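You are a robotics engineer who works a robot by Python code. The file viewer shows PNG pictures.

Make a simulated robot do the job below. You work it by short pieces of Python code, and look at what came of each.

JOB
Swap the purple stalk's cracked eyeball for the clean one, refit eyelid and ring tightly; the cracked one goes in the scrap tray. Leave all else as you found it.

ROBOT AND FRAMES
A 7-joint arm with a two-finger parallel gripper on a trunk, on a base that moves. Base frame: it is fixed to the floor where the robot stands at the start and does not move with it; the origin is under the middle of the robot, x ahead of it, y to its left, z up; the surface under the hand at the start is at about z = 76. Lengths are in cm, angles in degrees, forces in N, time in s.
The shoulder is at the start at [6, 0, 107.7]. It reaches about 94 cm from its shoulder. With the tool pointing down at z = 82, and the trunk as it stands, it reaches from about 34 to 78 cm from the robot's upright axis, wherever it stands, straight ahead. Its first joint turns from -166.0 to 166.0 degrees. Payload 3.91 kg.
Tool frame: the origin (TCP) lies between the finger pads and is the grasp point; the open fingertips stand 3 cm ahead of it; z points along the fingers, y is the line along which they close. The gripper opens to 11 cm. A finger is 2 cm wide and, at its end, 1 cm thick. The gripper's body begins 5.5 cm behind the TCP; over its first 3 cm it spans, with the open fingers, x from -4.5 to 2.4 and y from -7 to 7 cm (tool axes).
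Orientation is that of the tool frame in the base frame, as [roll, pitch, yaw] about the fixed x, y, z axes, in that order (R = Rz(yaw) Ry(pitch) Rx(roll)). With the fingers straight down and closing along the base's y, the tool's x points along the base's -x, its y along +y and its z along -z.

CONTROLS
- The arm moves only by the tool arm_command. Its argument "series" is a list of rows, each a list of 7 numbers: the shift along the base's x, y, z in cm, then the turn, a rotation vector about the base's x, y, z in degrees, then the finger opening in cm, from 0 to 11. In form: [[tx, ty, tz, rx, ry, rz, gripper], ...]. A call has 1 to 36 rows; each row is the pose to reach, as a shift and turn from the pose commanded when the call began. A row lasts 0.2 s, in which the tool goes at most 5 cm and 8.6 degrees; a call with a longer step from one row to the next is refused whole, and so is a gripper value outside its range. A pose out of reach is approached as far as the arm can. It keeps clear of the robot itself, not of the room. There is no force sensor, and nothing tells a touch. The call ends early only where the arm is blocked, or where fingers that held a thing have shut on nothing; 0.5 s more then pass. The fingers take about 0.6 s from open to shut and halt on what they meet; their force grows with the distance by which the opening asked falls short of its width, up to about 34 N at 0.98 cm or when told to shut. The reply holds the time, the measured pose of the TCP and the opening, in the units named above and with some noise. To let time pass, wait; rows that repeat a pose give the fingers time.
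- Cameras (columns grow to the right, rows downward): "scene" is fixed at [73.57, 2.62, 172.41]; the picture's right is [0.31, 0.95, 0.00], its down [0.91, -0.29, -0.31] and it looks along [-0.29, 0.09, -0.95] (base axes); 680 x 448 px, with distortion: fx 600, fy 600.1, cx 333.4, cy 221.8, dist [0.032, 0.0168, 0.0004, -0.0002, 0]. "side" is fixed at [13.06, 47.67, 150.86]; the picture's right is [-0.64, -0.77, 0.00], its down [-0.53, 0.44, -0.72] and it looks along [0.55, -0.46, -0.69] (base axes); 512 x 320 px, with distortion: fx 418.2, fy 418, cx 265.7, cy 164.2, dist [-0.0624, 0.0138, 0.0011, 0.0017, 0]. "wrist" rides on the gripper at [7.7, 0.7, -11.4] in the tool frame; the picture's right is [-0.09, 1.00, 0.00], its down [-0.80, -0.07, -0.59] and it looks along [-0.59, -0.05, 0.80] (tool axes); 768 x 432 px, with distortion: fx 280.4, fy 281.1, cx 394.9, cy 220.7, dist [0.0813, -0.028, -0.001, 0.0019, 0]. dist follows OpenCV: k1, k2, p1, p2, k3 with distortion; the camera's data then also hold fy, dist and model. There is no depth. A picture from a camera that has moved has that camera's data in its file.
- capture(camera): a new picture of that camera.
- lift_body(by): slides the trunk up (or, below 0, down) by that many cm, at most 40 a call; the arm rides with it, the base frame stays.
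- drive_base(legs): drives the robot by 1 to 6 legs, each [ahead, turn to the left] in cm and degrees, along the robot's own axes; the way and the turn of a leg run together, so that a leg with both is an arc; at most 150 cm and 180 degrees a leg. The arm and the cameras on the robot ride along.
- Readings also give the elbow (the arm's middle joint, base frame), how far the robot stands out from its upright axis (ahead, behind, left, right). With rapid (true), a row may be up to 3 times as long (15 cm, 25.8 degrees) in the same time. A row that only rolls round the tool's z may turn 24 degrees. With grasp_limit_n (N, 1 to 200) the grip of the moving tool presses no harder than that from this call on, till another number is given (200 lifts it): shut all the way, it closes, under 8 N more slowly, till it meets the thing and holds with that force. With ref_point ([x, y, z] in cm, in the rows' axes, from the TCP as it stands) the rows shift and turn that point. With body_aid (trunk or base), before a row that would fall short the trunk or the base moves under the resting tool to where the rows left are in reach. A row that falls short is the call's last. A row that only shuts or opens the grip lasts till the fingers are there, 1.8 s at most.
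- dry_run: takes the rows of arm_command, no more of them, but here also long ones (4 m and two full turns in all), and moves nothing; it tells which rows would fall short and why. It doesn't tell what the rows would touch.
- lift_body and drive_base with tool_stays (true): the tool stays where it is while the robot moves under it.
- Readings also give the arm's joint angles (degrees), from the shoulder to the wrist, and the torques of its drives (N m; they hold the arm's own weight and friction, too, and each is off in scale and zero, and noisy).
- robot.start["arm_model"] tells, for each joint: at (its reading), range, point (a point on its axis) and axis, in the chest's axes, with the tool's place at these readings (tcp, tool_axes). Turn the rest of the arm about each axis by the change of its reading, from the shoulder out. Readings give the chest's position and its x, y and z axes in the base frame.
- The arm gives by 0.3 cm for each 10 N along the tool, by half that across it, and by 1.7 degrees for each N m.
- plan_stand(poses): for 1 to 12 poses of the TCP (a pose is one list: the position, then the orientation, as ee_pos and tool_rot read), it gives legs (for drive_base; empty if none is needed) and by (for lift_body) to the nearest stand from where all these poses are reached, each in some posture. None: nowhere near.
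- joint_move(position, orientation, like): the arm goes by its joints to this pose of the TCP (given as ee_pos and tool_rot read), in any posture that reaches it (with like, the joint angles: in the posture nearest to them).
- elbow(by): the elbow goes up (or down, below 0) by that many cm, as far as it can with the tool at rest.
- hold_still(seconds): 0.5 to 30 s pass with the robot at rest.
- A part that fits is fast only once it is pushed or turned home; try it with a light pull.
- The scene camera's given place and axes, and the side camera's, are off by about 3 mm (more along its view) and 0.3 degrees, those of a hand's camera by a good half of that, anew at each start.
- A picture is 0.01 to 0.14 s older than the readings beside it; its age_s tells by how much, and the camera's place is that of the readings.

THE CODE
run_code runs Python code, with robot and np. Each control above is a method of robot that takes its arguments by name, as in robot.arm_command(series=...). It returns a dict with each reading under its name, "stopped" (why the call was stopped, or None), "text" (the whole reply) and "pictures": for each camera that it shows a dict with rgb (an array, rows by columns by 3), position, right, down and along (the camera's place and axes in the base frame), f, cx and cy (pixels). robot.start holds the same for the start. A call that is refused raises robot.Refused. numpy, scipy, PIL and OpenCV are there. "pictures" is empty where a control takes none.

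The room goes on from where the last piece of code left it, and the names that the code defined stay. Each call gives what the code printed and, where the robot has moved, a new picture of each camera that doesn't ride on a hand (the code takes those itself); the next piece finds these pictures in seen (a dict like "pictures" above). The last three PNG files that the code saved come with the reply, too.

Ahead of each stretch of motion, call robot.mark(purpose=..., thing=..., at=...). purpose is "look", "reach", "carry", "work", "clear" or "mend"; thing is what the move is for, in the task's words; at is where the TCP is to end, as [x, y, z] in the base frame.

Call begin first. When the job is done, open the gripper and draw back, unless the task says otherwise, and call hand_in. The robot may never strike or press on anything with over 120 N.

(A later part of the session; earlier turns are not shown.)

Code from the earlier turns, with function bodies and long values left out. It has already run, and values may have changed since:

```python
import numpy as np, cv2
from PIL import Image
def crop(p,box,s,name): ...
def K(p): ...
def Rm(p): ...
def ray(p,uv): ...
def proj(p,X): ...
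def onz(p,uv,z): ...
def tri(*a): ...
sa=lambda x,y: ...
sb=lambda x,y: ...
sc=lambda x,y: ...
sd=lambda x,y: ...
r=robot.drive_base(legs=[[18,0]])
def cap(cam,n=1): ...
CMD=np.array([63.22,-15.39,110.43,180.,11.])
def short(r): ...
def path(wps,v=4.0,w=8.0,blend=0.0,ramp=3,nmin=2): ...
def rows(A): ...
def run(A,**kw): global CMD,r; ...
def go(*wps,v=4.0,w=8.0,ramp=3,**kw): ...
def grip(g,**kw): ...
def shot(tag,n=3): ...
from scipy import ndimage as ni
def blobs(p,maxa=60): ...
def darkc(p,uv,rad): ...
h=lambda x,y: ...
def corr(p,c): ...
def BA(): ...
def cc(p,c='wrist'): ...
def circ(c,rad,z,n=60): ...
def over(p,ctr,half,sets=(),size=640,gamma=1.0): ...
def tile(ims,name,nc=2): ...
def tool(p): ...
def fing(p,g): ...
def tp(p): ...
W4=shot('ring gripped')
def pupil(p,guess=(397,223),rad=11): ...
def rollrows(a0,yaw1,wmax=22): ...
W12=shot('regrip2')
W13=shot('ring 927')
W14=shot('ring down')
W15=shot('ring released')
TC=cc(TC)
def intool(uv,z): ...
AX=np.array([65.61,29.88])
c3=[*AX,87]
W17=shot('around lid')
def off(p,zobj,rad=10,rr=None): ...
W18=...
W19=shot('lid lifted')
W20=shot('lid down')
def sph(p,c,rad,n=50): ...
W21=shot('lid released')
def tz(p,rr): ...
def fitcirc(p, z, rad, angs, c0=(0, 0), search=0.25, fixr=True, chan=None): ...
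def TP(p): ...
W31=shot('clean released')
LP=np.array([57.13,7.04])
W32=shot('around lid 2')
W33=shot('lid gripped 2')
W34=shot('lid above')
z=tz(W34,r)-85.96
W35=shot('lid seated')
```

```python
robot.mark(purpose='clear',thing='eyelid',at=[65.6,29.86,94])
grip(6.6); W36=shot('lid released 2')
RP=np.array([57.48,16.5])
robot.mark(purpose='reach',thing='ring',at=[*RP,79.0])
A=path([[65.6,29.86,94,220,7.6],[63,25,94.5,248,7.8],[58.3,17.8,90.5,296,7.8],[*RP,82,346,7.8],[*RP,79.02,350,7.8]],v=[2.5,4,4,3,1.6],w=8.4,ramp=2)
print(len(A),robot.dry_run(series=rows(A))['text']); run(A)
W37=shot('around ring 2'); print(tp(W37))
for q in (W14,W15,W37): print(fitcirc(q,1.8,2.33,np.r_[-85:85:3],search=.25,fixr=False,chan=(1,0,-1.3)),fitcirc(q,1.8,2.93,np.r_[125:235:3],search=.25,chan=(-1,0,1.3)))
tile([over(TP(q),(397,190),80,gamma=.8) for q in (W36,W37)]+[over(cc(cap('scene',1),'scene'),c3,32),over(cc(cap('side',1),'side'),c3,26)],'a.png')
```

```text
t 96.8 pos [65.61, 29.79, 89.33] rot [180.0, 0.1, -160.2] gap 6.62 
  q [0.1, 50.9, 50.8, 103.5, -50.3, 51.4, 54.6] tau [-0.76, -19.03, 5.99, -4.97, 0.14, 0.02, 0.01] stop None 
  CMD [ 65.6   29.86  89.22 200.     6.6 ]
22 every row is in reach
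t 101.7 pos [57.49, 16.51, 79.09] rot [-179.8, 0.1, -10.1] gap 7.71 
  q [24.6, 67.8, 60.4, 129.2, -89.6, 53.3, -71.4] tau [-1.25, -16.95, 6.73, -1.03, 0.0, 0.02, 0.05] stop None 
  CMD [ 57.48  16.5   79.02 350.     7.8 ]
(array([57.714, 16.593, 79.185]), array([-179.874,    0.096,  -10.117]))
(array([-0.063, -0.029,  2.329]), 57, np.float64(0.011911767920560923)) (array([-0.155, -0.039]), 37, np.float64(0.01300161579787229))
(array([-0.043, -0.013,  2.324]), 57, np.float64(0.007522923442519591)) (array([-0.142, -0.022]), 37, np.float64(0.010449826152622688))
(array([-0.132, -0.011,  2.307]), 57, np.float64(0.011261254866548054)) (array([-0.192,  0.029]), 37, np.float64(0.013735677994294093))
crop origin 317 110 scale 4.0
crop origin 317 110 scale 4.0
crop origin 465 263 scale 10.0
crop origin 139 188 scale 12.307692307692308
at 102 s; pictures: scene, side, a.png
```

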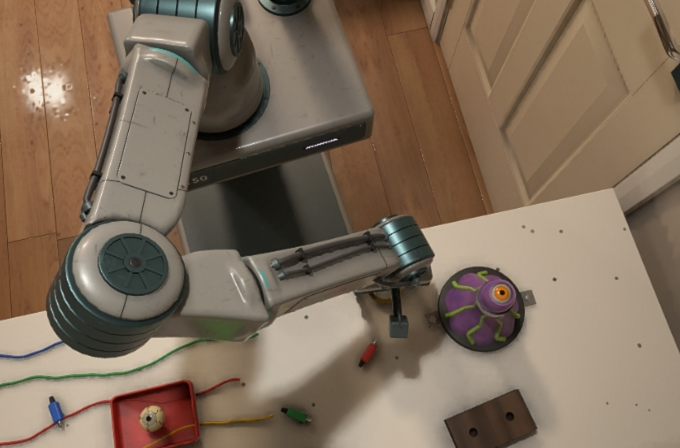

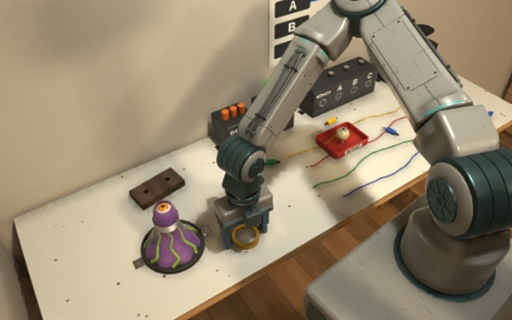

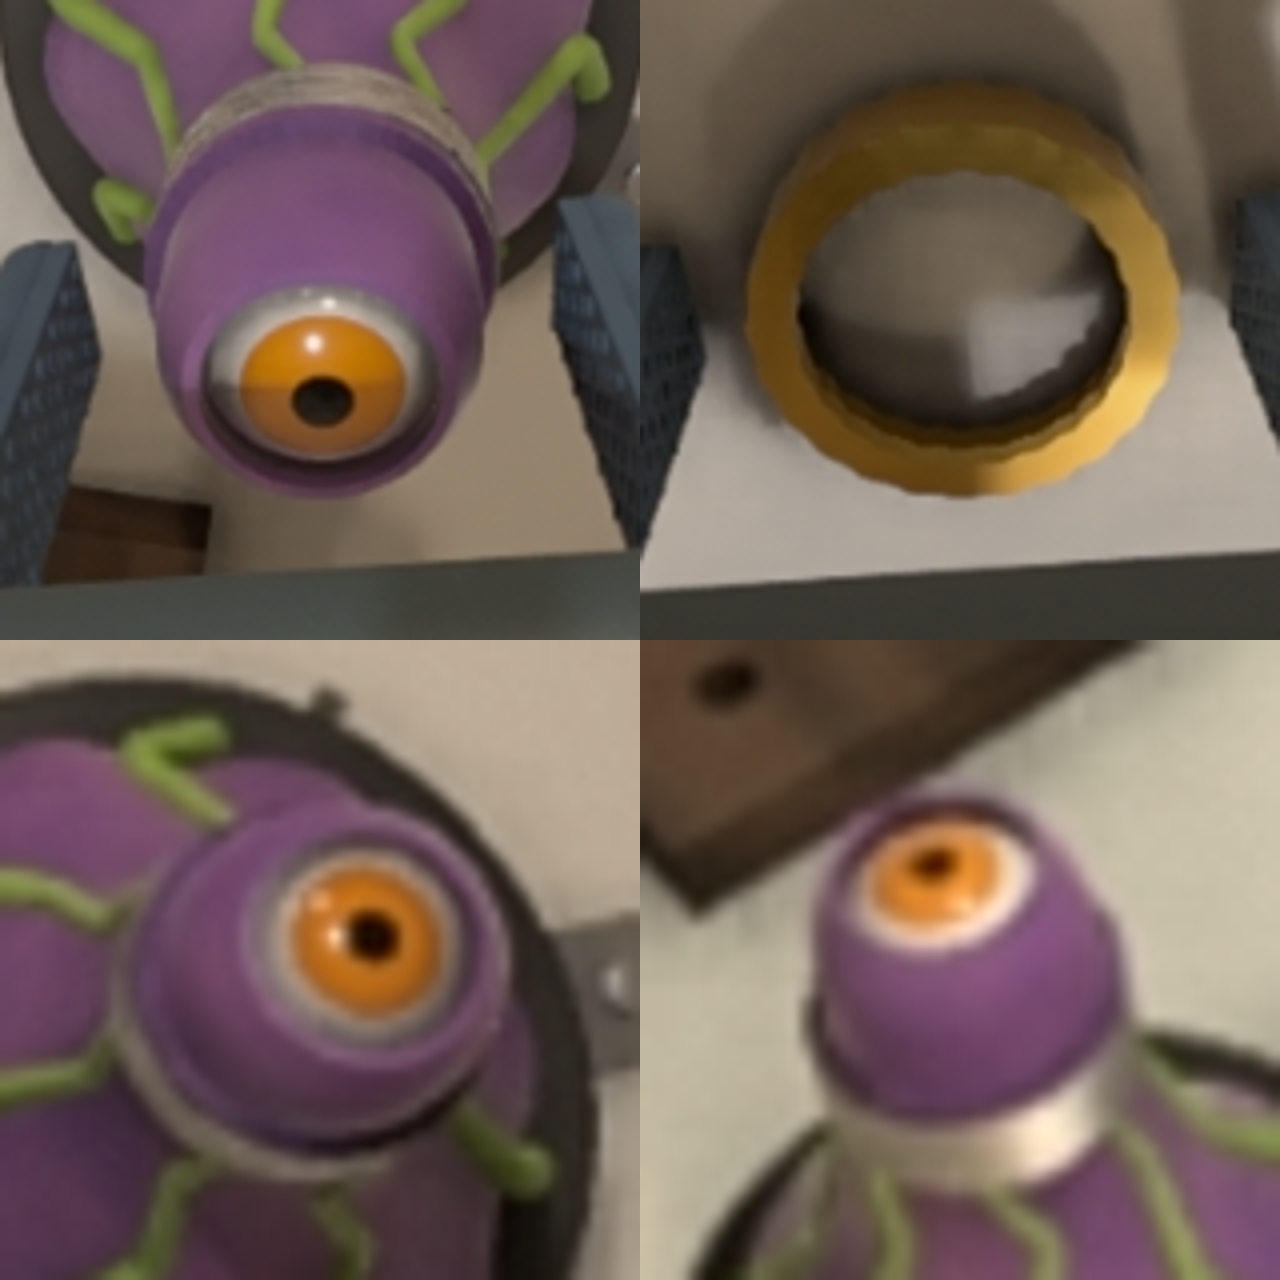

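```python
RP=np.array([57.39,16.52])
run(np.array([[*RP,79.02,350,6.8],[*RP,79.02,350,4.5]]),grasp_limit_n=200); W38=shot('ring gripped 2')
def ringoff(q): return fitcirc(q,1.8,2.32,np.r_[-85:85:3],search=.25,chan=(1,0,-1.3))[0],fitcirc(q,1.8,2.93,np.r_[125:235:3],search=.25,chan=(-1,0,1.3))[0]
print(ringoff(W14),ringoff(W38))
robot.mark(purpose='carry',thing='ring (over the eyelid onto the thread)',at=[65.63,29.88,89.0])
A=path([[*RP,82,354,4.5],[58.8,19,92.5,378,4.5],[62.5,25,95.3,398,4.5],[65.6,29.88,95,414,4.5],[65.6,29.88,92.7,420,4.5]],v=[2.2,4,4,3,1.3],ramp=2)
t=robot.dry_run(series=rows(A))['text']; print(len(A),t)
if 5.6<r['finger_gap']<6 and 'every row' in t:
    run(A); W39=shot('ring above'); print(tp(W39)); off(W39,89.32,8); print(ringoff(W39))
    tile([over(TP(q),(397,185),80,gamma=.7,size=800) for q in (W38,W39)],'a.png')
```

```text
t 102.7 pos [57.46, 16.64, 79.05] rot [-179.8, 0.1, -10.1] gap 5.81 
  q [24.5, 67.8, 60.3, 129.3, -89.8, 53.3, -71.2] tau [-1.65, -16.69, 7.04, -1.33, 0.05, 0.05, 0.05] stop None 
  CMD [ 57.39  16.52  79.02 350.     4.5 ]
(array([-0.051, -0.031]), array([-0.155, -0.039])) (array([-0.081, -0.047]), array([-0.153, -0.007]))
13 every row is in reach
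t 105.8 pos [65.6, 29.84, 92.72] rot [-179.9, 0.1, 60.0] gap 5.81 
  q [12.4, 69.1, 79.5, 102.8, -71.2, 75.9, -153.9] tau [-1.81, -18.92, 8.8, -3.56, 0.01, -0.03, 0.05] stop None 
  CMD [ 65.6   29.88  92.7  420.     4.5 ]
(array([65.694, 29.892, 92.848]), array([179.952,   0.056,  60.032]))
uv [396.194 177.183] tool [-0.087 -0.038  3.464] world [65.572 29.805 89.32 ]
(array([-0.067, -0.032]), array([-0.156, -0.041]))
crop origin 317 105 scale 5.0
crop origin 317 105 scale 5.0
at 106 s; pictures: scene, side, a.png
```

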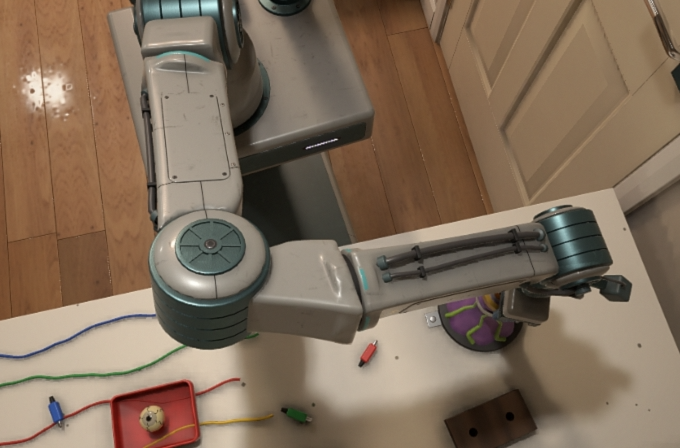

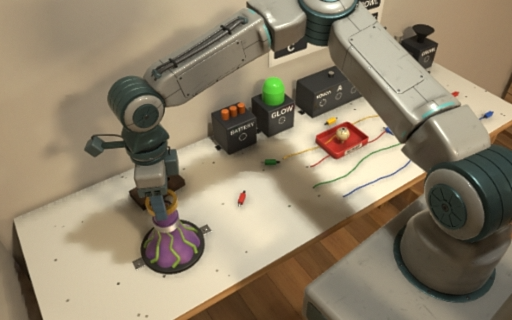

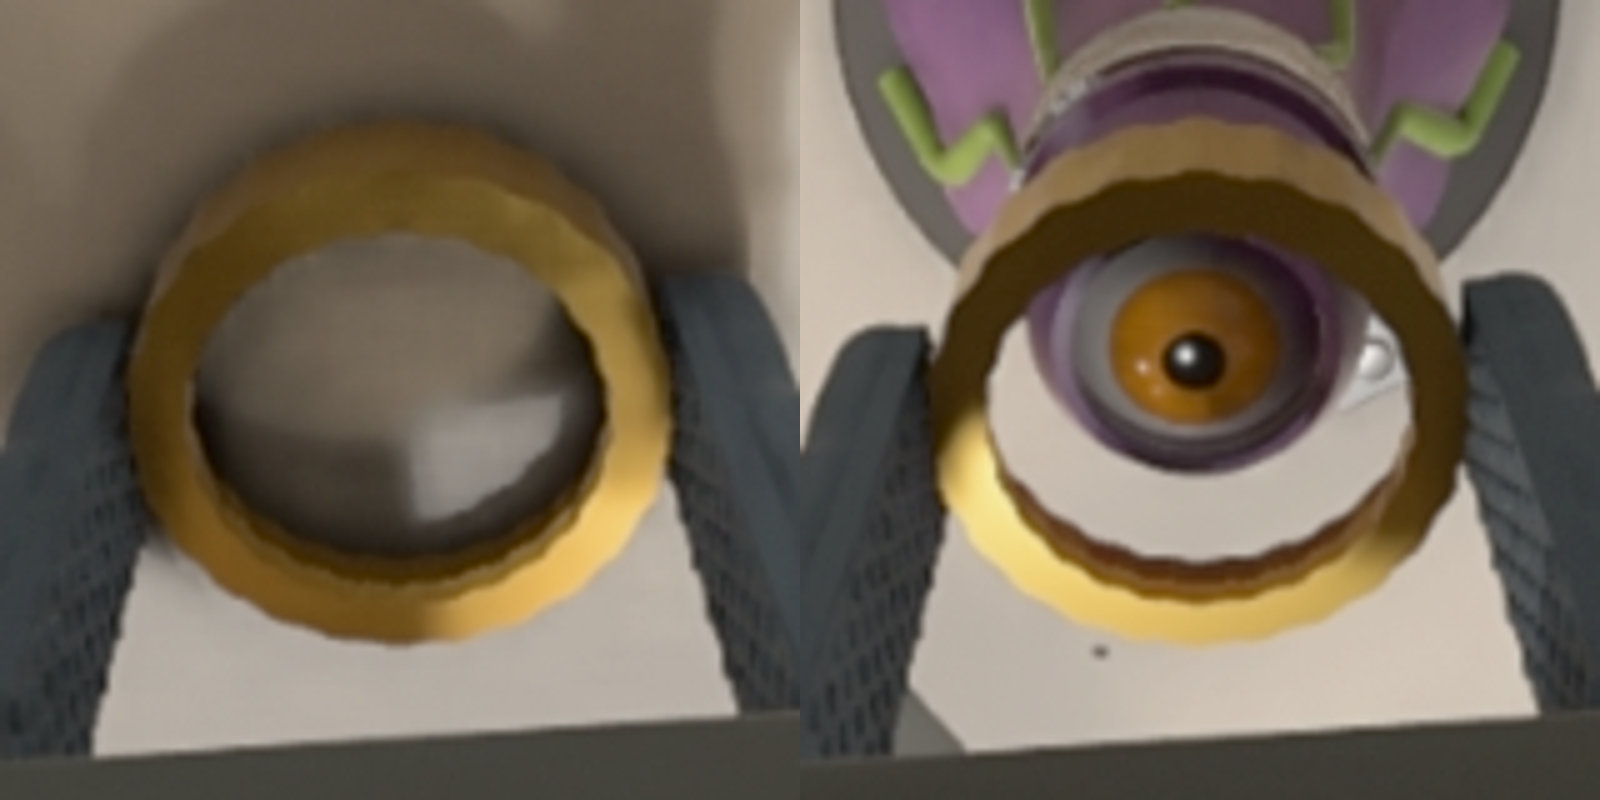

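```python
go([65.59,29.87,89.6,420,4.5],[65.59,29.87,88.68,420,4.5],v=[0.8,0.4],ramp=1)
W40=shot('ring on thread'); print(tp(W40)); off(W40,89.32,10)
print([pupil(q,(397,213)) for q in (W12,W13)])
tile([over(TP(q),(397,185),80,gamma=.7) for q in (W40,W12,W13)],'a.png')
```

```text
t 107.5 pos [65.57, 29.85, 88.83] rot [-179.8, 0.0, 60.0] gap 5.84 
  q [11.3, 71.5, 75.7, 103.3, -74.3, 72.5, -152.8] tau [-1.28, -19.17, 8.78, -2.53, 0.34, 0.35, 0.07] stop None 
  CMD [ 65.59  29.87  88.68 420.     4.5 ]
(array([65.627, 29.919, 88.928]), array([-179.946,    0.055,   59.943]))
uv [396.451 215.649] tool [-0.125 -0.035 -0.441] world [65.506 29.793 89.32 ]
[array([396.6  , 215.654]), array([397.194, 209.599])]
crop origin 317 105 scale 4.0
crop origin 317 105 scale 4.0
crop origin 317 105 scale 4.0
at 107 s; pictures: scene, side, a.png
```

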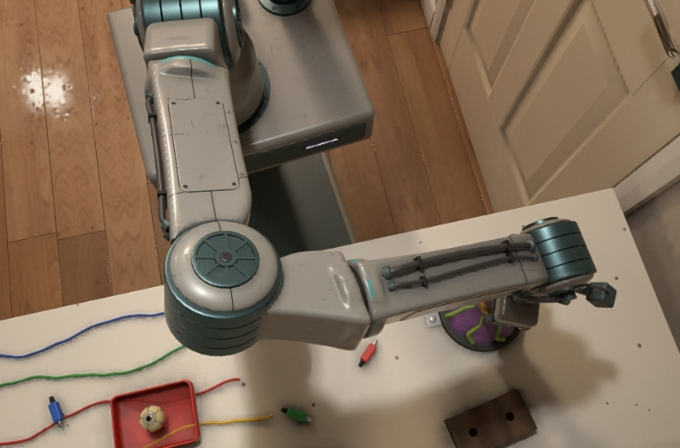

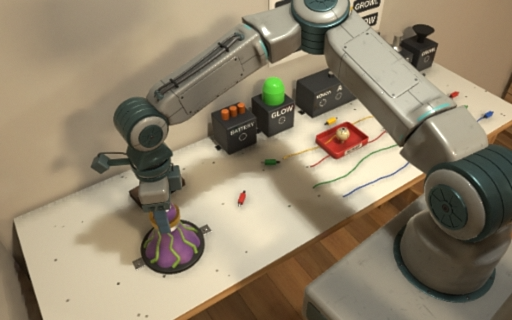

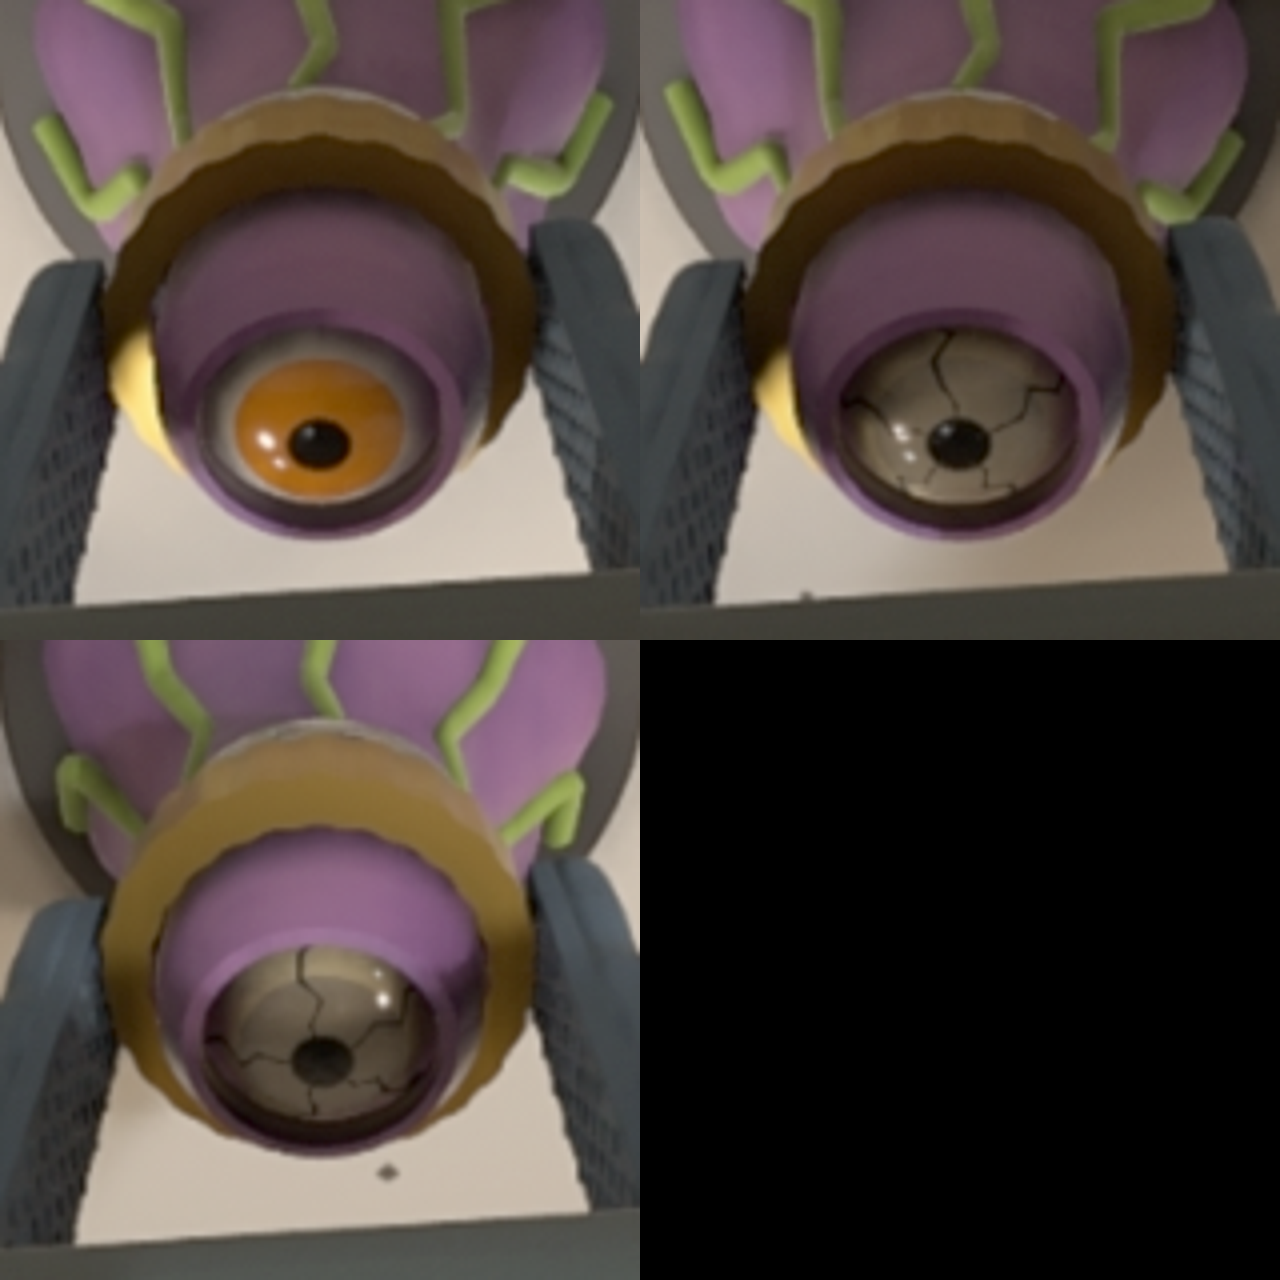

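```python
robot.mark(purpose='work',thing='ring (screw on)',at=[65.63,29.88,88.35])
go([65.59,29.87,88.6,404,4.5],[65.64,29.88,88.48,220,4.5],ramp=2)
W41=shot('screw 200'); print(tp(W41)); off(W41,89.32,10); print(r['text'].split('\n')[6:8])
tile([over(TP(q),(397,185),80,gamma=.7) for q in (W40,W41)],'a.png')
```

```text
t 113.1 pos [65.61, 29.7, 88.73] rot [-179.8, 0.1, -140.1] gap 5.81 
  q [0.4, 52.3, 51.6, 103.4, -52.4, 51.7, 35.9] tau [-1.47, -17.02, 4.23, -3.97, 0.17, -0.01, 0.05] stop None 
  CMD [ 65.64  29.88  88.48 220.     4.5 ]
(array([65.785, 30.063, 88.761]), array([-179.889,    0.138, -139.83 ]))
uv [395.747 214.804] tool [ 0.023 -0.056 -0.574] world [65.715 29.824 89.32 ]
['elbow: [55.15, 2.86, 129.1]', "joints allow a turn about the tool's z of: [220.0, -220.0]"]
crop origin 317 105 scale 4.0
crop origin 317 105 scale 4.0
at 113 s; pictures: scene, side, a.png
```

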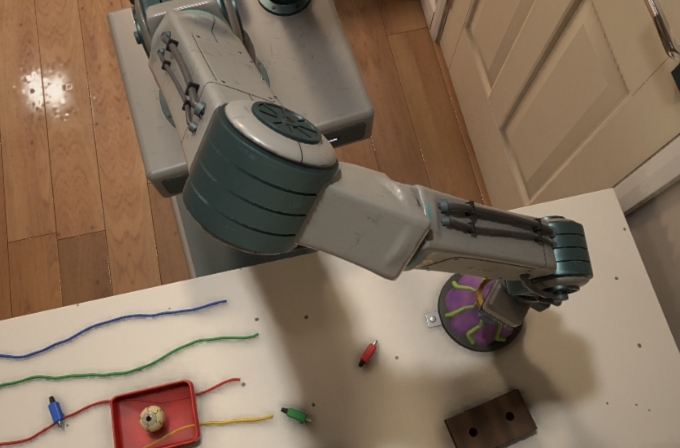

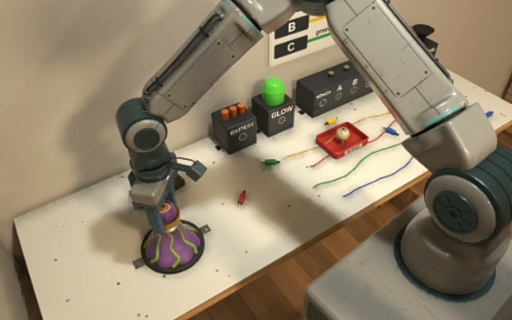

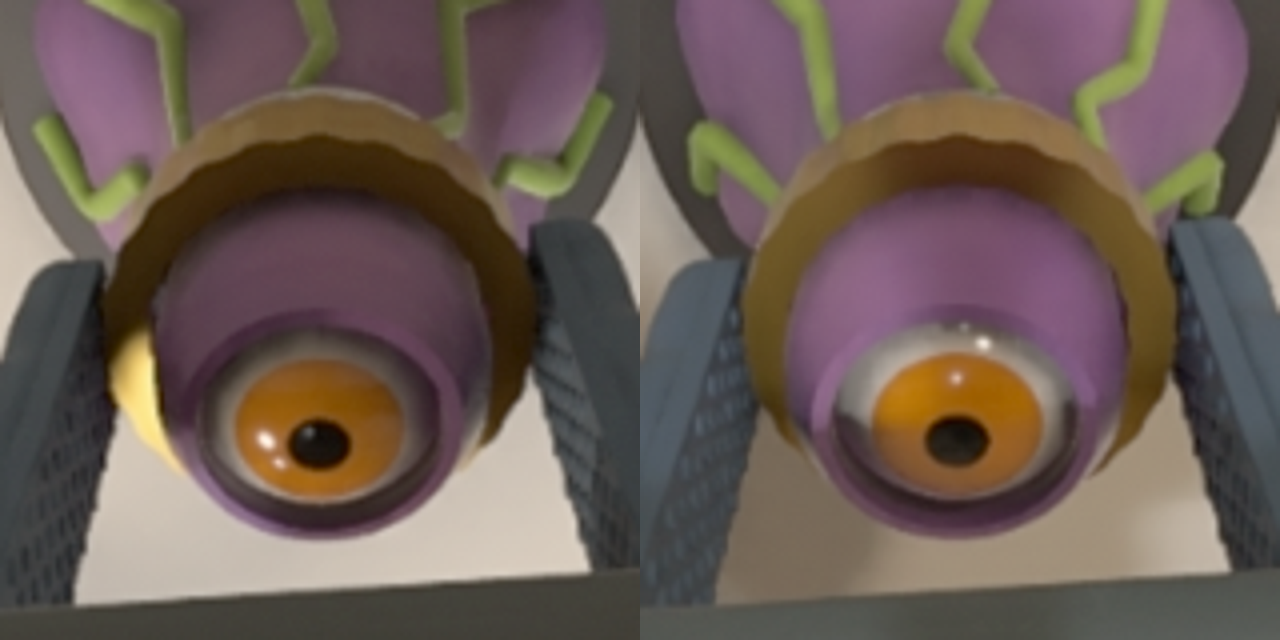

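```python
A=path([[65.62,29.89,88.35,40,4.5]],ramp=2); t=robot.dry_run(series=rows(A))['text']; print(len(A),t)
if 'every row' in t:
    run(A)
    W42=shot('screw 380'); print(tp(W42)); off(W42,89.32,10); print(r['text'].split('\n')[6:8])
    tile([over(TP(q),(397,185),80,gamma=.7) for q in (W40,W42)],'a.png')
```

```text
25 every row is in reach
t 118.3 pos [65.64, 29.83, 88.68] rot [-179.8, -0.1, 39.8] gap 5.81 
  q [-37.3, 39.3, -2.1, 103.4, 2.6, 37.2, 173.6] tau [-0.84, -17.56, -0.54, -5.19, 0.2, -0.34, 0.07] stop None 
  CMD [65.62 29.89 88.35 40.    4.5 ]
(array([65.71 , 29.875, 88.696]), array([-179.826,   -0.124,   39.953]))
uv [397.024 217.385] tool [-0.095 -0.004 -0.632] world [65.6   29.793 89.32 ]
['elbow: [45.74, 16.17, 134.64]', "joints allow a turn about the tool's z of: [40.0, -360.0]"]
crop origin 317 105 scale 4.0
crop origin 317 105 scale 4.0
at 118 s; pictures: scene, side, a.png
```

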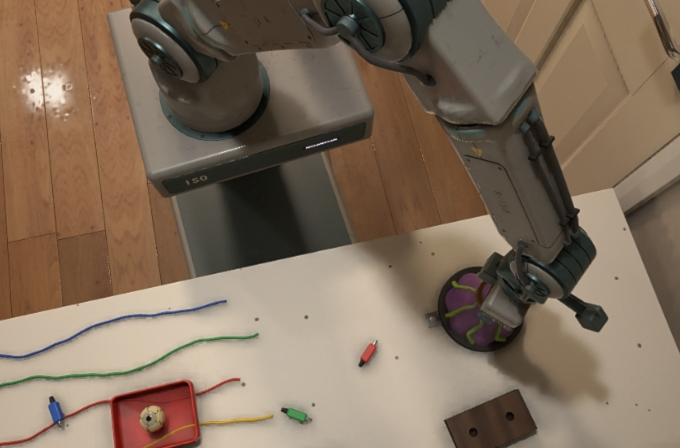

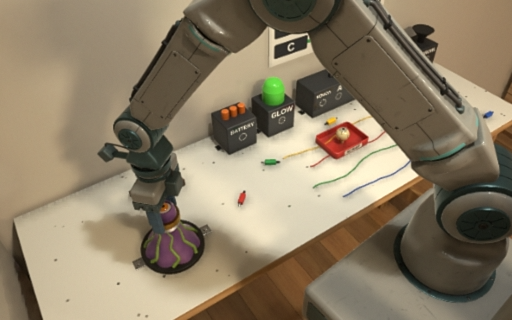

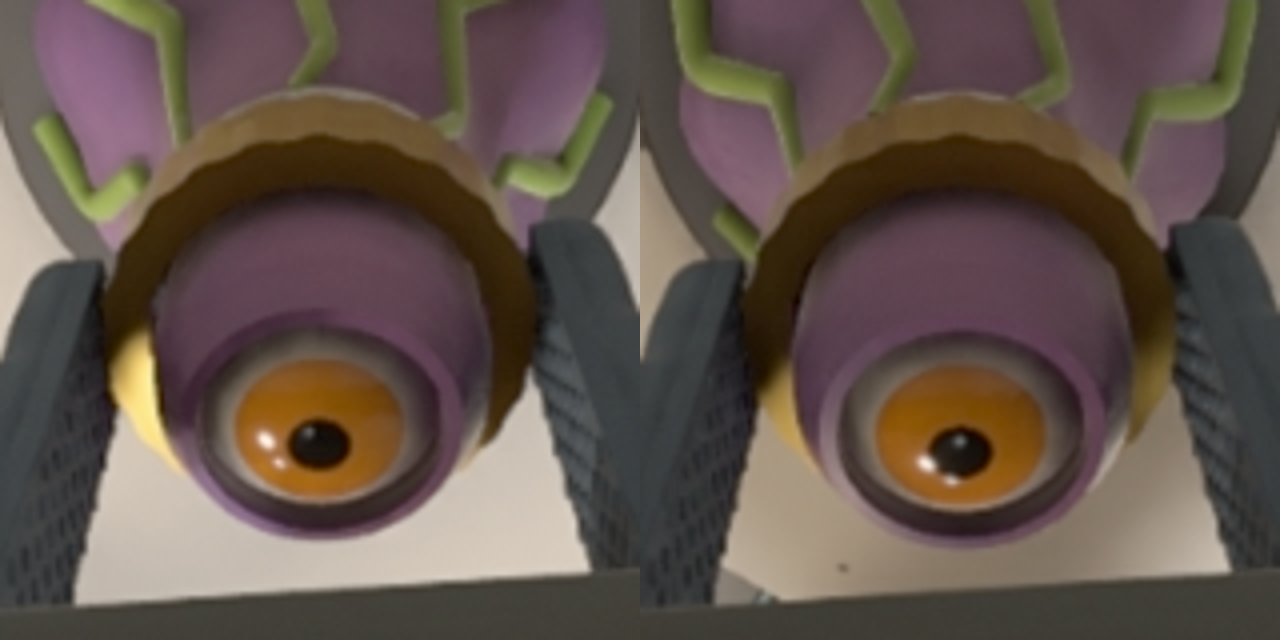

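```python
a=CMD.copy(); a[4]=7.6
b=np.array([65.6,29.89,88.55,47,7.6])
A=np.array([a,b]+rollrows(b,380))
t=robot.dry_run(series=rows(A))['text']; print(len(A),t)
if 'every row' in t:
    robot.mark(purpose='reach',thing='ring (grip anew to screw further)',at=[65.6,29.89,88.55])
    run(A); W43=shot('open'); print(tp(W43)); o=off(W43,89.32,10)
    if np.hypot(*o[:2])<0.25:
        grip(4.5); W44=shot('regrip'); off(W44,89.32,10); print(ringoff(W44))
        tile([over(TP(q),(397,185),80,gamma=.7) for q in (W43,W44)],'a.png')
```

```text
20 every row is in reach
t 123.1 pos [65.51, 29.91, 88.54] rot [179.8, 0.1, 19.8] gap 7.64 
  q [6.7, 60.9, 63.7, 103.2, -63.8, 60.9, -117.3] tau [-1.61, -19.74, 7.33, -4.18, 0.16, 0.01, 0.07] stop None 
  CMD [ 65.6   29.89  88.55 380.     7.6 ]
(array([65.63 , 29.931, 88.76 ]), array([179.785,   0.176,  19.792]))
uv [397.805 218.186] tool [-0.118  0.031 -0.67 ] world [65.471 29.854 89.321]
t 123.7 pos [65.47, 29.89, 88.5] rot [179.8, 0.1, 19.9] gap 5.83 
  q [6.8, 60.9, 63.7, 103.3, -63.8, 60.8, -117.4] tau [-0.61, -20.1, 7.39, -4.14, -0.03, 0.33, 0.01] stop None 
  CMD [ 65.6   29.89  88.55 380.     4.5 ]
uv [397.641 217.742] tool [-0.062  0.028 -0.71 ] world [65.479 29.857 89.32 ]
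(array([-0.1 , -0.03]), array([ 0.016, -0.314]))
crop origin 317 105 scale 4.0
crop origin 317 105 scale 4.0
at 124 s; pictures: scene, side, a.png
```

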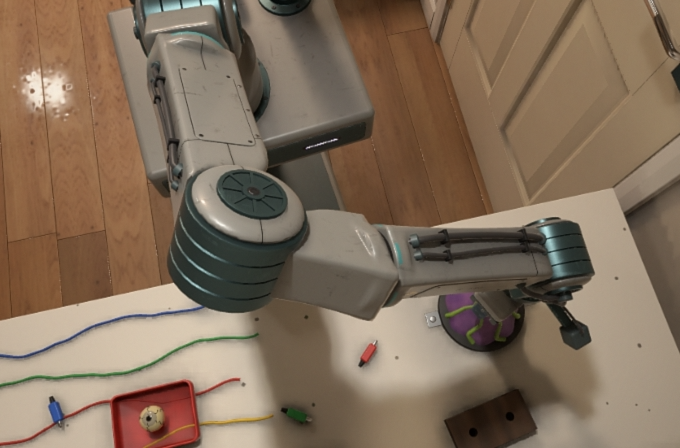

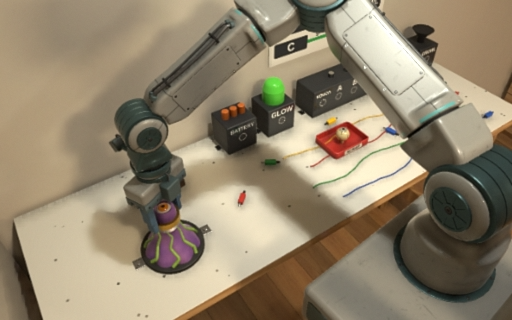

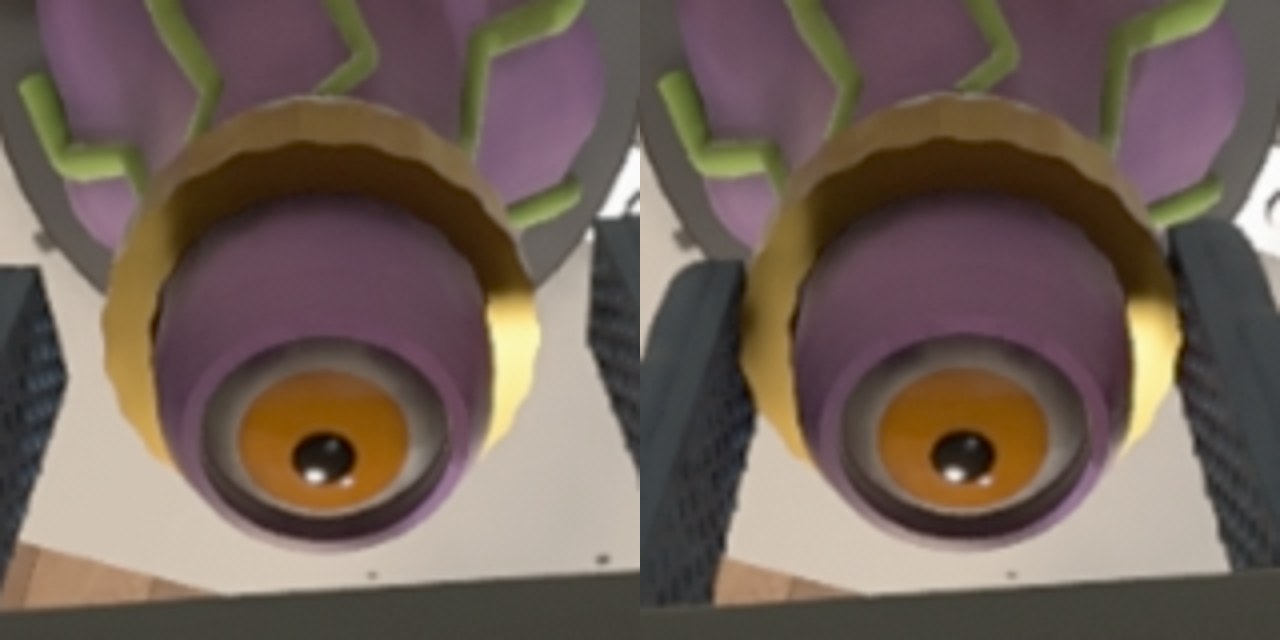

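```python
robot.mark(purpose='work',thing='ring (screw on)',at=[65.61,29.89,88.27])
go([65.6,29.88,88.33,120,4.5],ramp=2)
if abs(r['joint torques'][6])<0.25 and not r['stopped']:
    go([65.62,29.9,88.27,42,4.5],ramp=2)
W45=shot('screw 718'); print(tp(W45)); off(W45,89.32,10); print(r['text'].split('\n')[6:8])
tile([over(TP(q),(397,185),80,gamma=.7) for q in (W44,W45,W4)],'a.png')
```

```text
t 131.0 pos [65.56, 29.9, 88.42] rot [-179.9, 0.0, 120.0] gap 5.8 
  q [-28.2, 39.9, 10.0, 103.4, -10.5, 37.6, 104.1] tau [-1.65, -20.36, 0.81, -5.97, 0.18, -0.51, 0.08] stop None 
  CMD [ 65.6   29.88  88.33 120.     4.5 ]
t 133.7 pos [65.53, 29.9, 88.39] rot [-179.9, -0.1, 41.9] gap 5.8 
  q [-46.6, 40.3, -14.4, 103.6, 15.4, 37.8, 161.2] tau [-1.98, -18.75, -1.69, -5.93, 0.15, -0.3, 0.07] stop None 
  CMD [65.62 29.9  88.27 42.    4.5 ]
(array([65.571, 29.948, 88.458]), array([-179.987,   -0.239,   42.03 ]))
uv [396.989 220.031] tool [-0.058 -0.004 -0.896] world [65.502 29.885 89.32 ]
['elbow: [43.38, 19.25, 134.57]', "joints allow a turn about the tool's z of: [50.0, -360.0]"]
crop origin 317 105 scale 4.0
crop origin 317 105 scale 4.0
crop origin 317 105 scale 4.0
at 134 s; pictures: scene, side, a.png
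```

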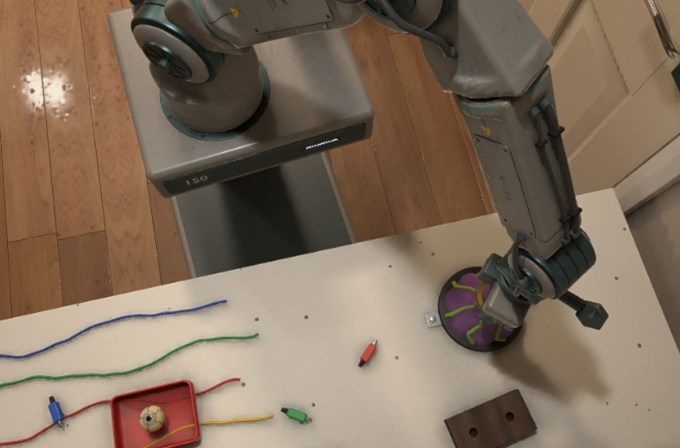

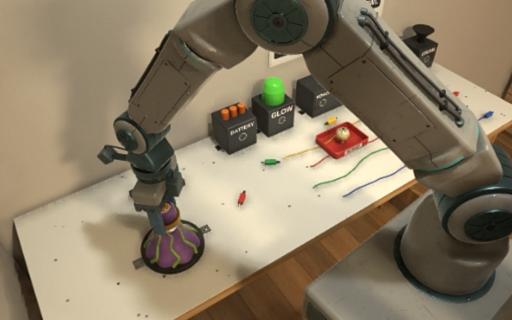

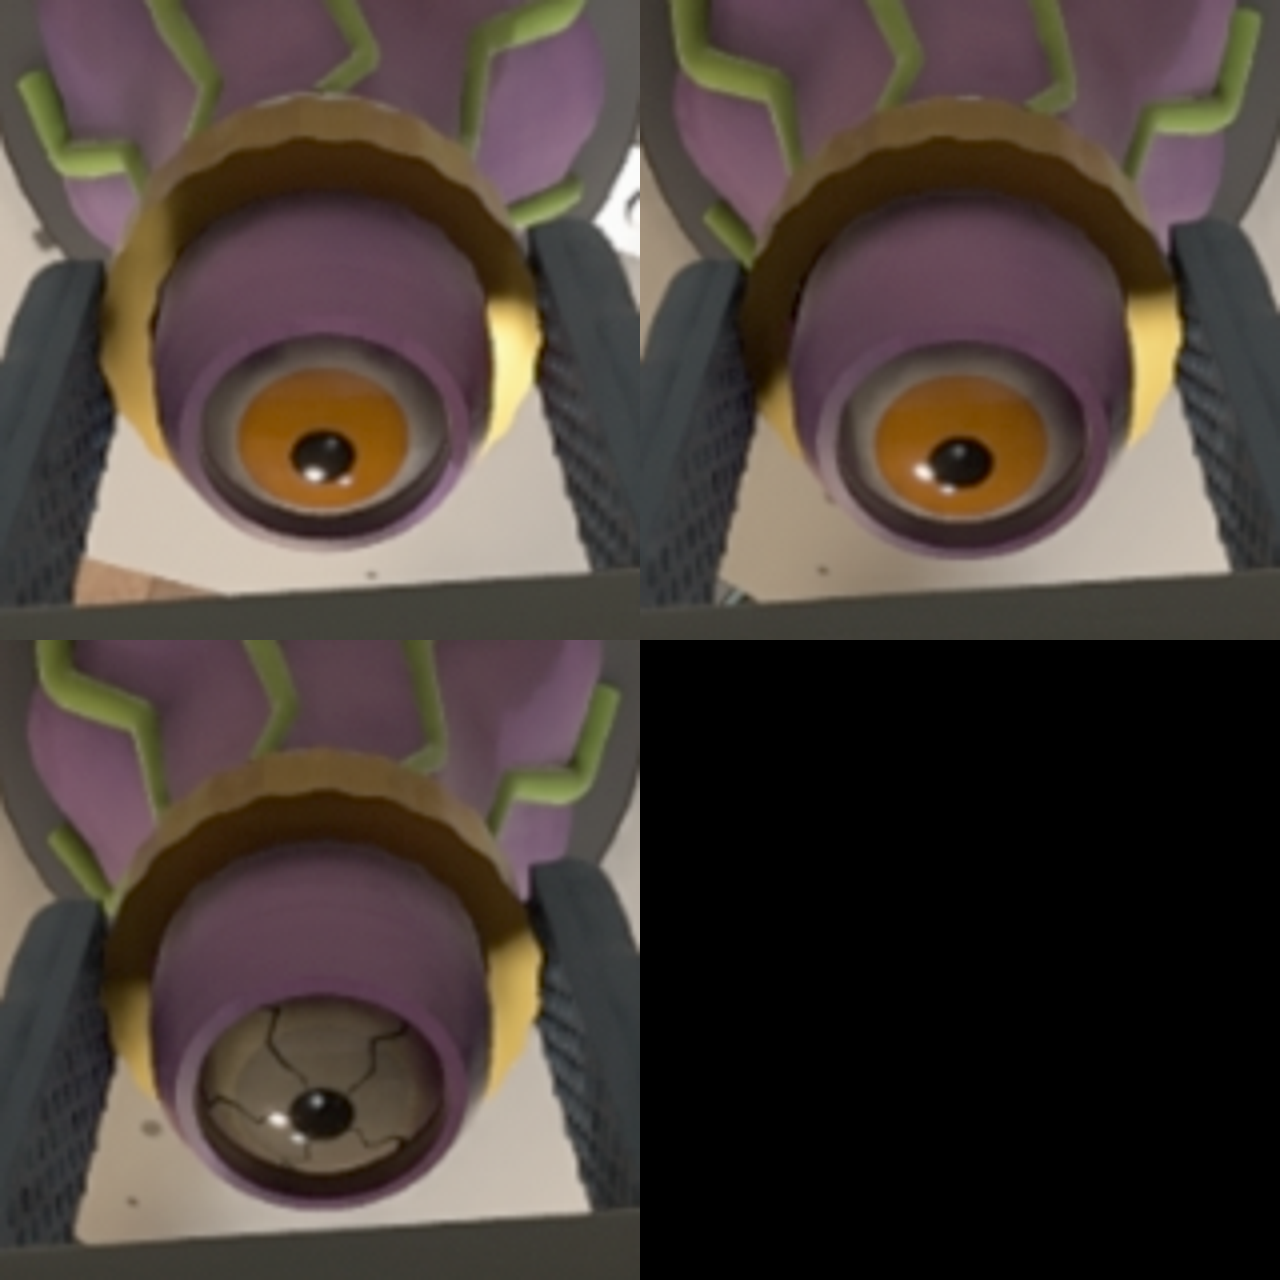

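```python
a=CMD.copy(); a[4]=7.6
b=np.array([65.6,29.89,88.33,49,7.6])
A=np.array([a,b]+rollrows(b,340))
t=robot.dry_run(series=rows(A))['text']; print(len(A),t)
robot.mark(purpose='reach',thing='ring (grip anew to tighten)',at=[65.6,29.89,88.33])
run(A); W46=shot('open'); o=off(W46,89.32,10)
assert np.hypot(*o[:2])<0.25
grip(4.5,grasp_limit_n=20); W47=shot('regrip')
robot.mark(purpose='work',thing='ring (tighten)',at=[65.61,29.89,88.17])
Ws=[W47]
for y in (240,180,140):
    go([65.61,29.89,88.33-(340-y)*0.27/360,y,4.5],ramp=1); Ws.append(shot('tighten %d'%y,1))
    if abs(r['joint torques'][6])>0.25 or r['stopped']: break
tile([over(TP(q),(397,185),80,gamma=.7) for q in Ws],'a.png')
```

```text
18 every row is in reach
t 138.0 pos [65.52, 29.86, 88.42] rot [179.8, 0.0, -20.1] gap 7.63 
  q [1.7, 54.1, 53.7, 103.5, -55.0, 53.2, -82.3] tau [-0.86, -19.27, 6.18, -4.65, -0.06, 0.01, 0.02] stop None 
  CMD [ 65.6   29.89  88.33 340.     7.6 ]
uv [396.332 219.638] tool [-0.021 -0.032 -0.911] world [65.514 29.906 89.32 ]
t 138.9 pos [65.5, 29.75, 88.39] rot [179.8, 0.0, -20.1] gap 5.8 
  q [1.6, 54.2, 53.7, 103.3, -55.0, 53.2, -82.4] tau [-1.7, -19.4, 6.06, -4.8, 0.06, 0.1, 0.02] stop None 
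  CMD [ 65.6   29.89  88.33 340.     4.5 ]
t 142.2 pos [65.53, 29.74, 88.35] rot [179.8, 0.1, -120.4] gap 5.8 
  q [-11.2, 44.7, 33.4, 103.3, -34.5, 42.7, 3.4] tau [-1.28, -19.83, 2.86, -5.6, 0.05, 0.24, 0.05] stop None 
  CMD [ 65.61   29.89   88.255 240.      4.5  ]
t 144.3 pos [65.64, 29.85, 88.22] rot [179.8, 0.0, 179.6] gap 5.8 
  q [-22.2, 40.9, 18.0, 103.5, -18.9, 38.3, 51.3] tau [-1.0, -19.63, 1.08, -4.66, 0.13, 0.53, 0.09] stop None 
  CMD [ 65.61  29.89  88.21 180.     4.5 ]
t 145.8 pos [65.62, 29.86, 88.2] rot [180.0, 0.0, 140.8] gap 5.83 
  q [-29.1, 40.1, 9.0, 103.4, -9.6, 37.2, 82.7] tau [-1.4, -19.79, 0.59, -6.81, 0.53, 0.0, 0.6] stop None 
  CMD [ 65.61  29.89  88.18 140.     4.5 ]
crop origin 317 105 scale 4.0
crop origin 317 105 scale 4.0
crop origin 317 105 scale 4.0
crop origin 317 105 scale 4.0
at 146 s; pictures: scene, side, a.png
```

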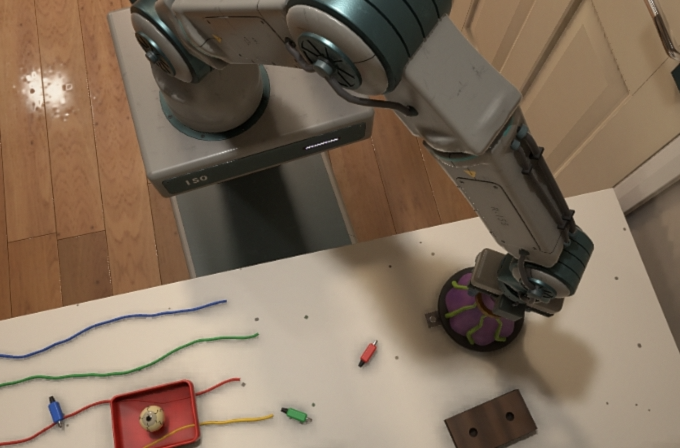

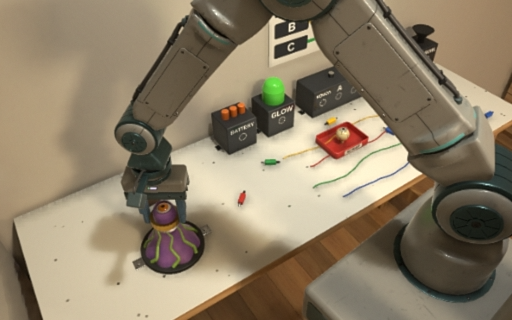

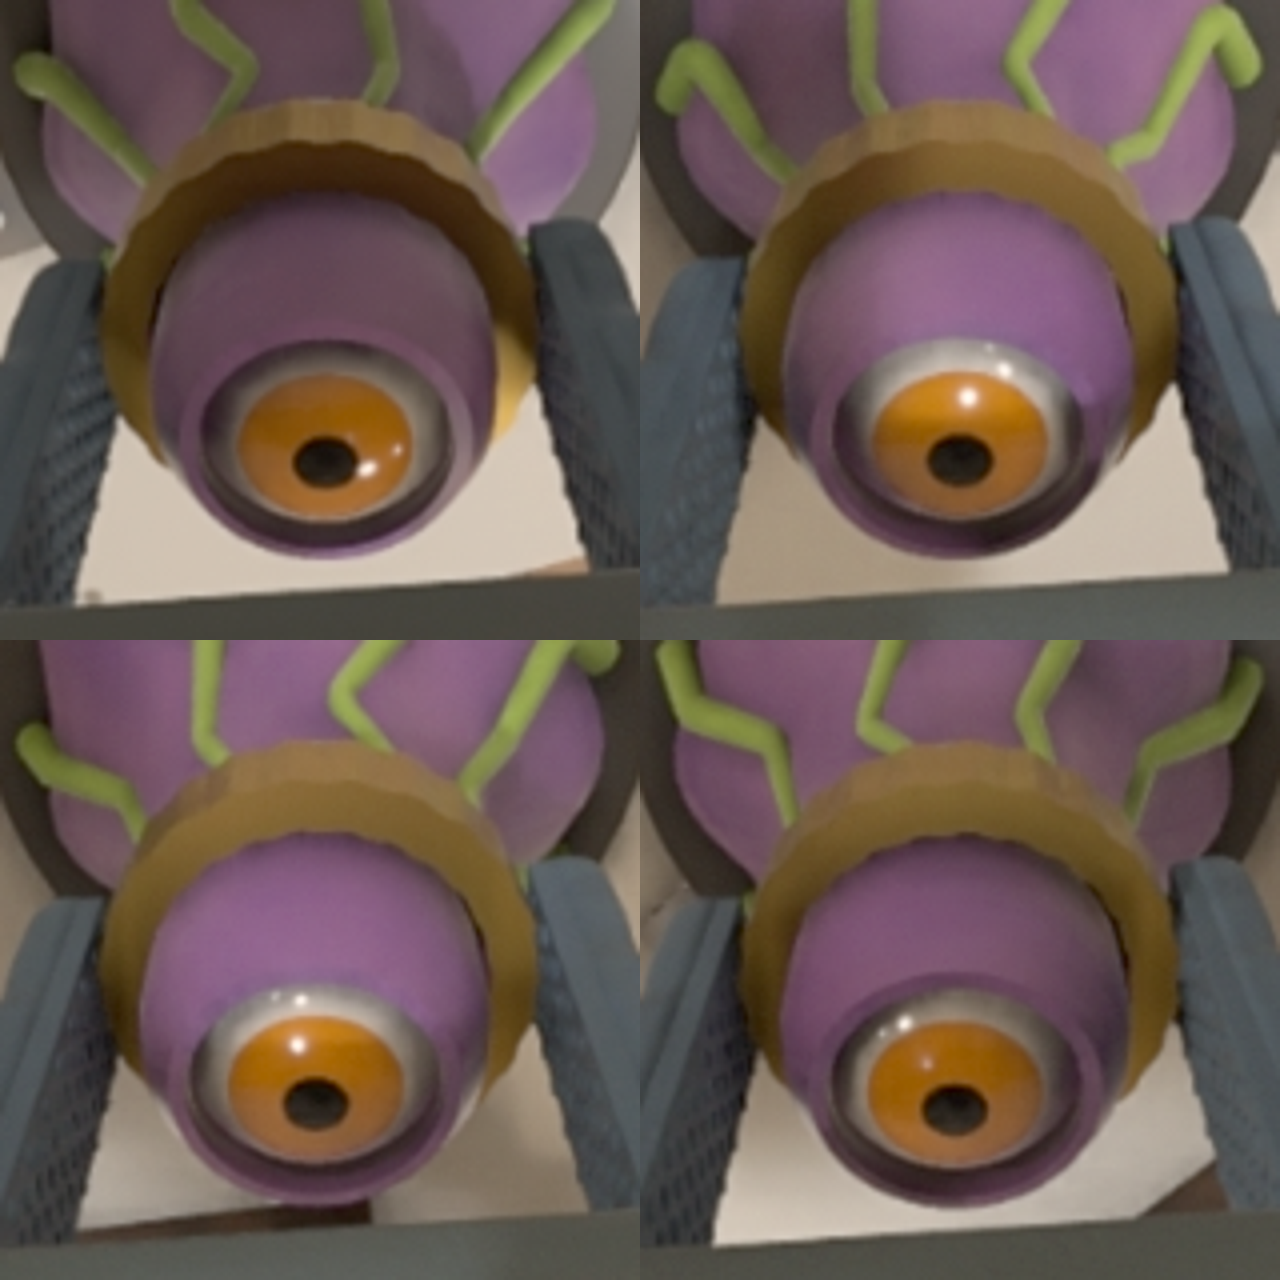

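```python
def knurl(p,z=1.8,c=(-0.08,-0.03),rad=2.9):
    im=cv2.GaussianBlur(p['rgb'].astype(np.float32),(0,0),0.6); an=np.arange(-52,52,.5); rs=np.linspace(rad-.45,rad+.45,61); U=[]
    for a in np.radians(an):
        uv=proj(TC,np.c_[c[0]+rs*np.cos(a),c[1]+rs*np.sin(a),np.full(61,z)])
        U.append(np.stack([ni.map_coordinates(im[...,k],[uv[:,1],uv[:,0]],order=1) for k in range(3)],1))
    return np.array(U).transpose(1,0,2)
strips=[]
for q in Ws:
    U=np.concatenate([knurl(q,rad=2.3),knurl(q,rad=3.2)])[::-1]; U=(U-U.min((0,1)))/(np.ptp(U,axis=(0,1)))*255
    strips.append(Image.fromarray(U.astype(np.uint8)).resize((1040,240),Image.BICUBIC))
tile(strips,'a.png',1)
```

```text
at 146 s; pictures: a.png
```

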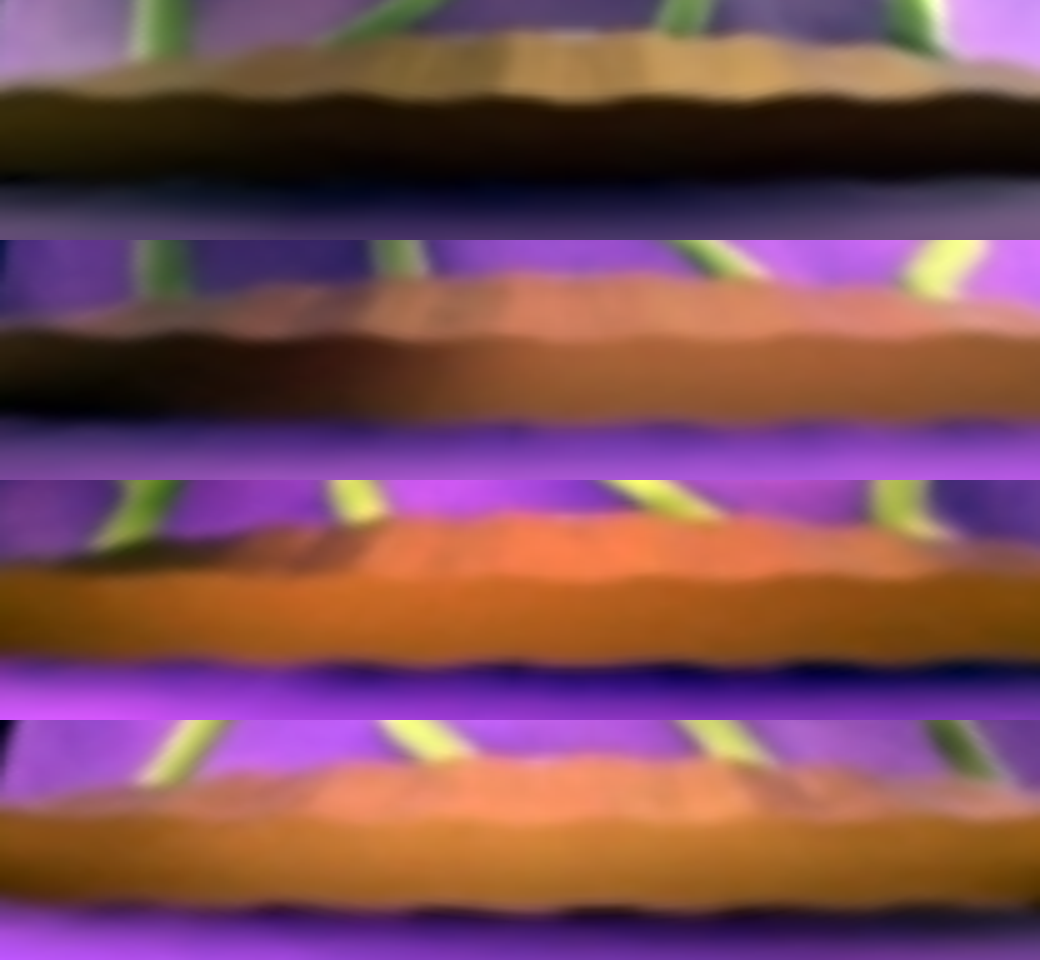

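```python
a=CMD.copy(); a[4]=4.0
A=[a]+[np.r_[a[:3],y,4.0] for y in (137.5,135,132.5,130)]
run(np.array(A),grasp_limit_n=200); Ws.append(shot('tighten 130',3)); print(tp(Ws[-1]))
def strip(L):
    st=[]
    for q in L:
        U=np.concatenate([knurl(q,rad=2.3),knurl(q,rad=3.2)])[::-1]; U=(U-U.min((0,1)))/(np.ptp(U,axis=(0,1)))*255
        st.append(Image.fromarray(U.astype(np.uint8)).resize((1040,300),Image.BICUBIC))
    tile(st,'a.png',1)
def phase(q):
    U=knurl(q,rad=2.33); g=-np.gradient(U[...,2]/U.sum(2),axis=0); g=np.clip(g,0,None)**3; e=(g*np.arange(61)[:,None]).sum(0)/g.sum(0)
    an=np.arange(-52,52,.5); M=np.c_[np.cos(np.radians(an*24)),np.sin(np.radians(an*24)),np.vander(an/50,5)]; s=np.linalg.lstsq(M,e,rcond=None)[0]
    return round(np.degrees(np.arctan2(s[1],s[0]))/24,2),round(np.hypot(*s[:2]),2)
print([phase(q) for q in Ws]); strip(Ws[-3:])
```

```text
t 147.2 pos [65.62, 29.87, 88.19] rot [-179.9, 0.0, 130.5] gap 5.83 
  q [-31.1, 39.9, 6.2, 103.4, -6.7, 37.0, 90.6] tau [-1.21, -19.76, 0.26, -6.66, 0.36, 0.07, 0.28] stop None 
  CMD [ 65.61  29.89  88.18 130.     4.  ]
(array([65.506, 30.012, 88.428]), array([179.809,   0.079, 130.663]))
[(np.float64(-2.29), np.float64(0.81)), (np.float64(-2.01), np.float64(0.46)), (np.float64(-2.49), np.float64(0.6)), (np.float64(-6.9), np.float64(0.16)), (np.float64(-0.84), np.float64(0.25))]
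at 147 s; pictures: scene, side, a.png
```

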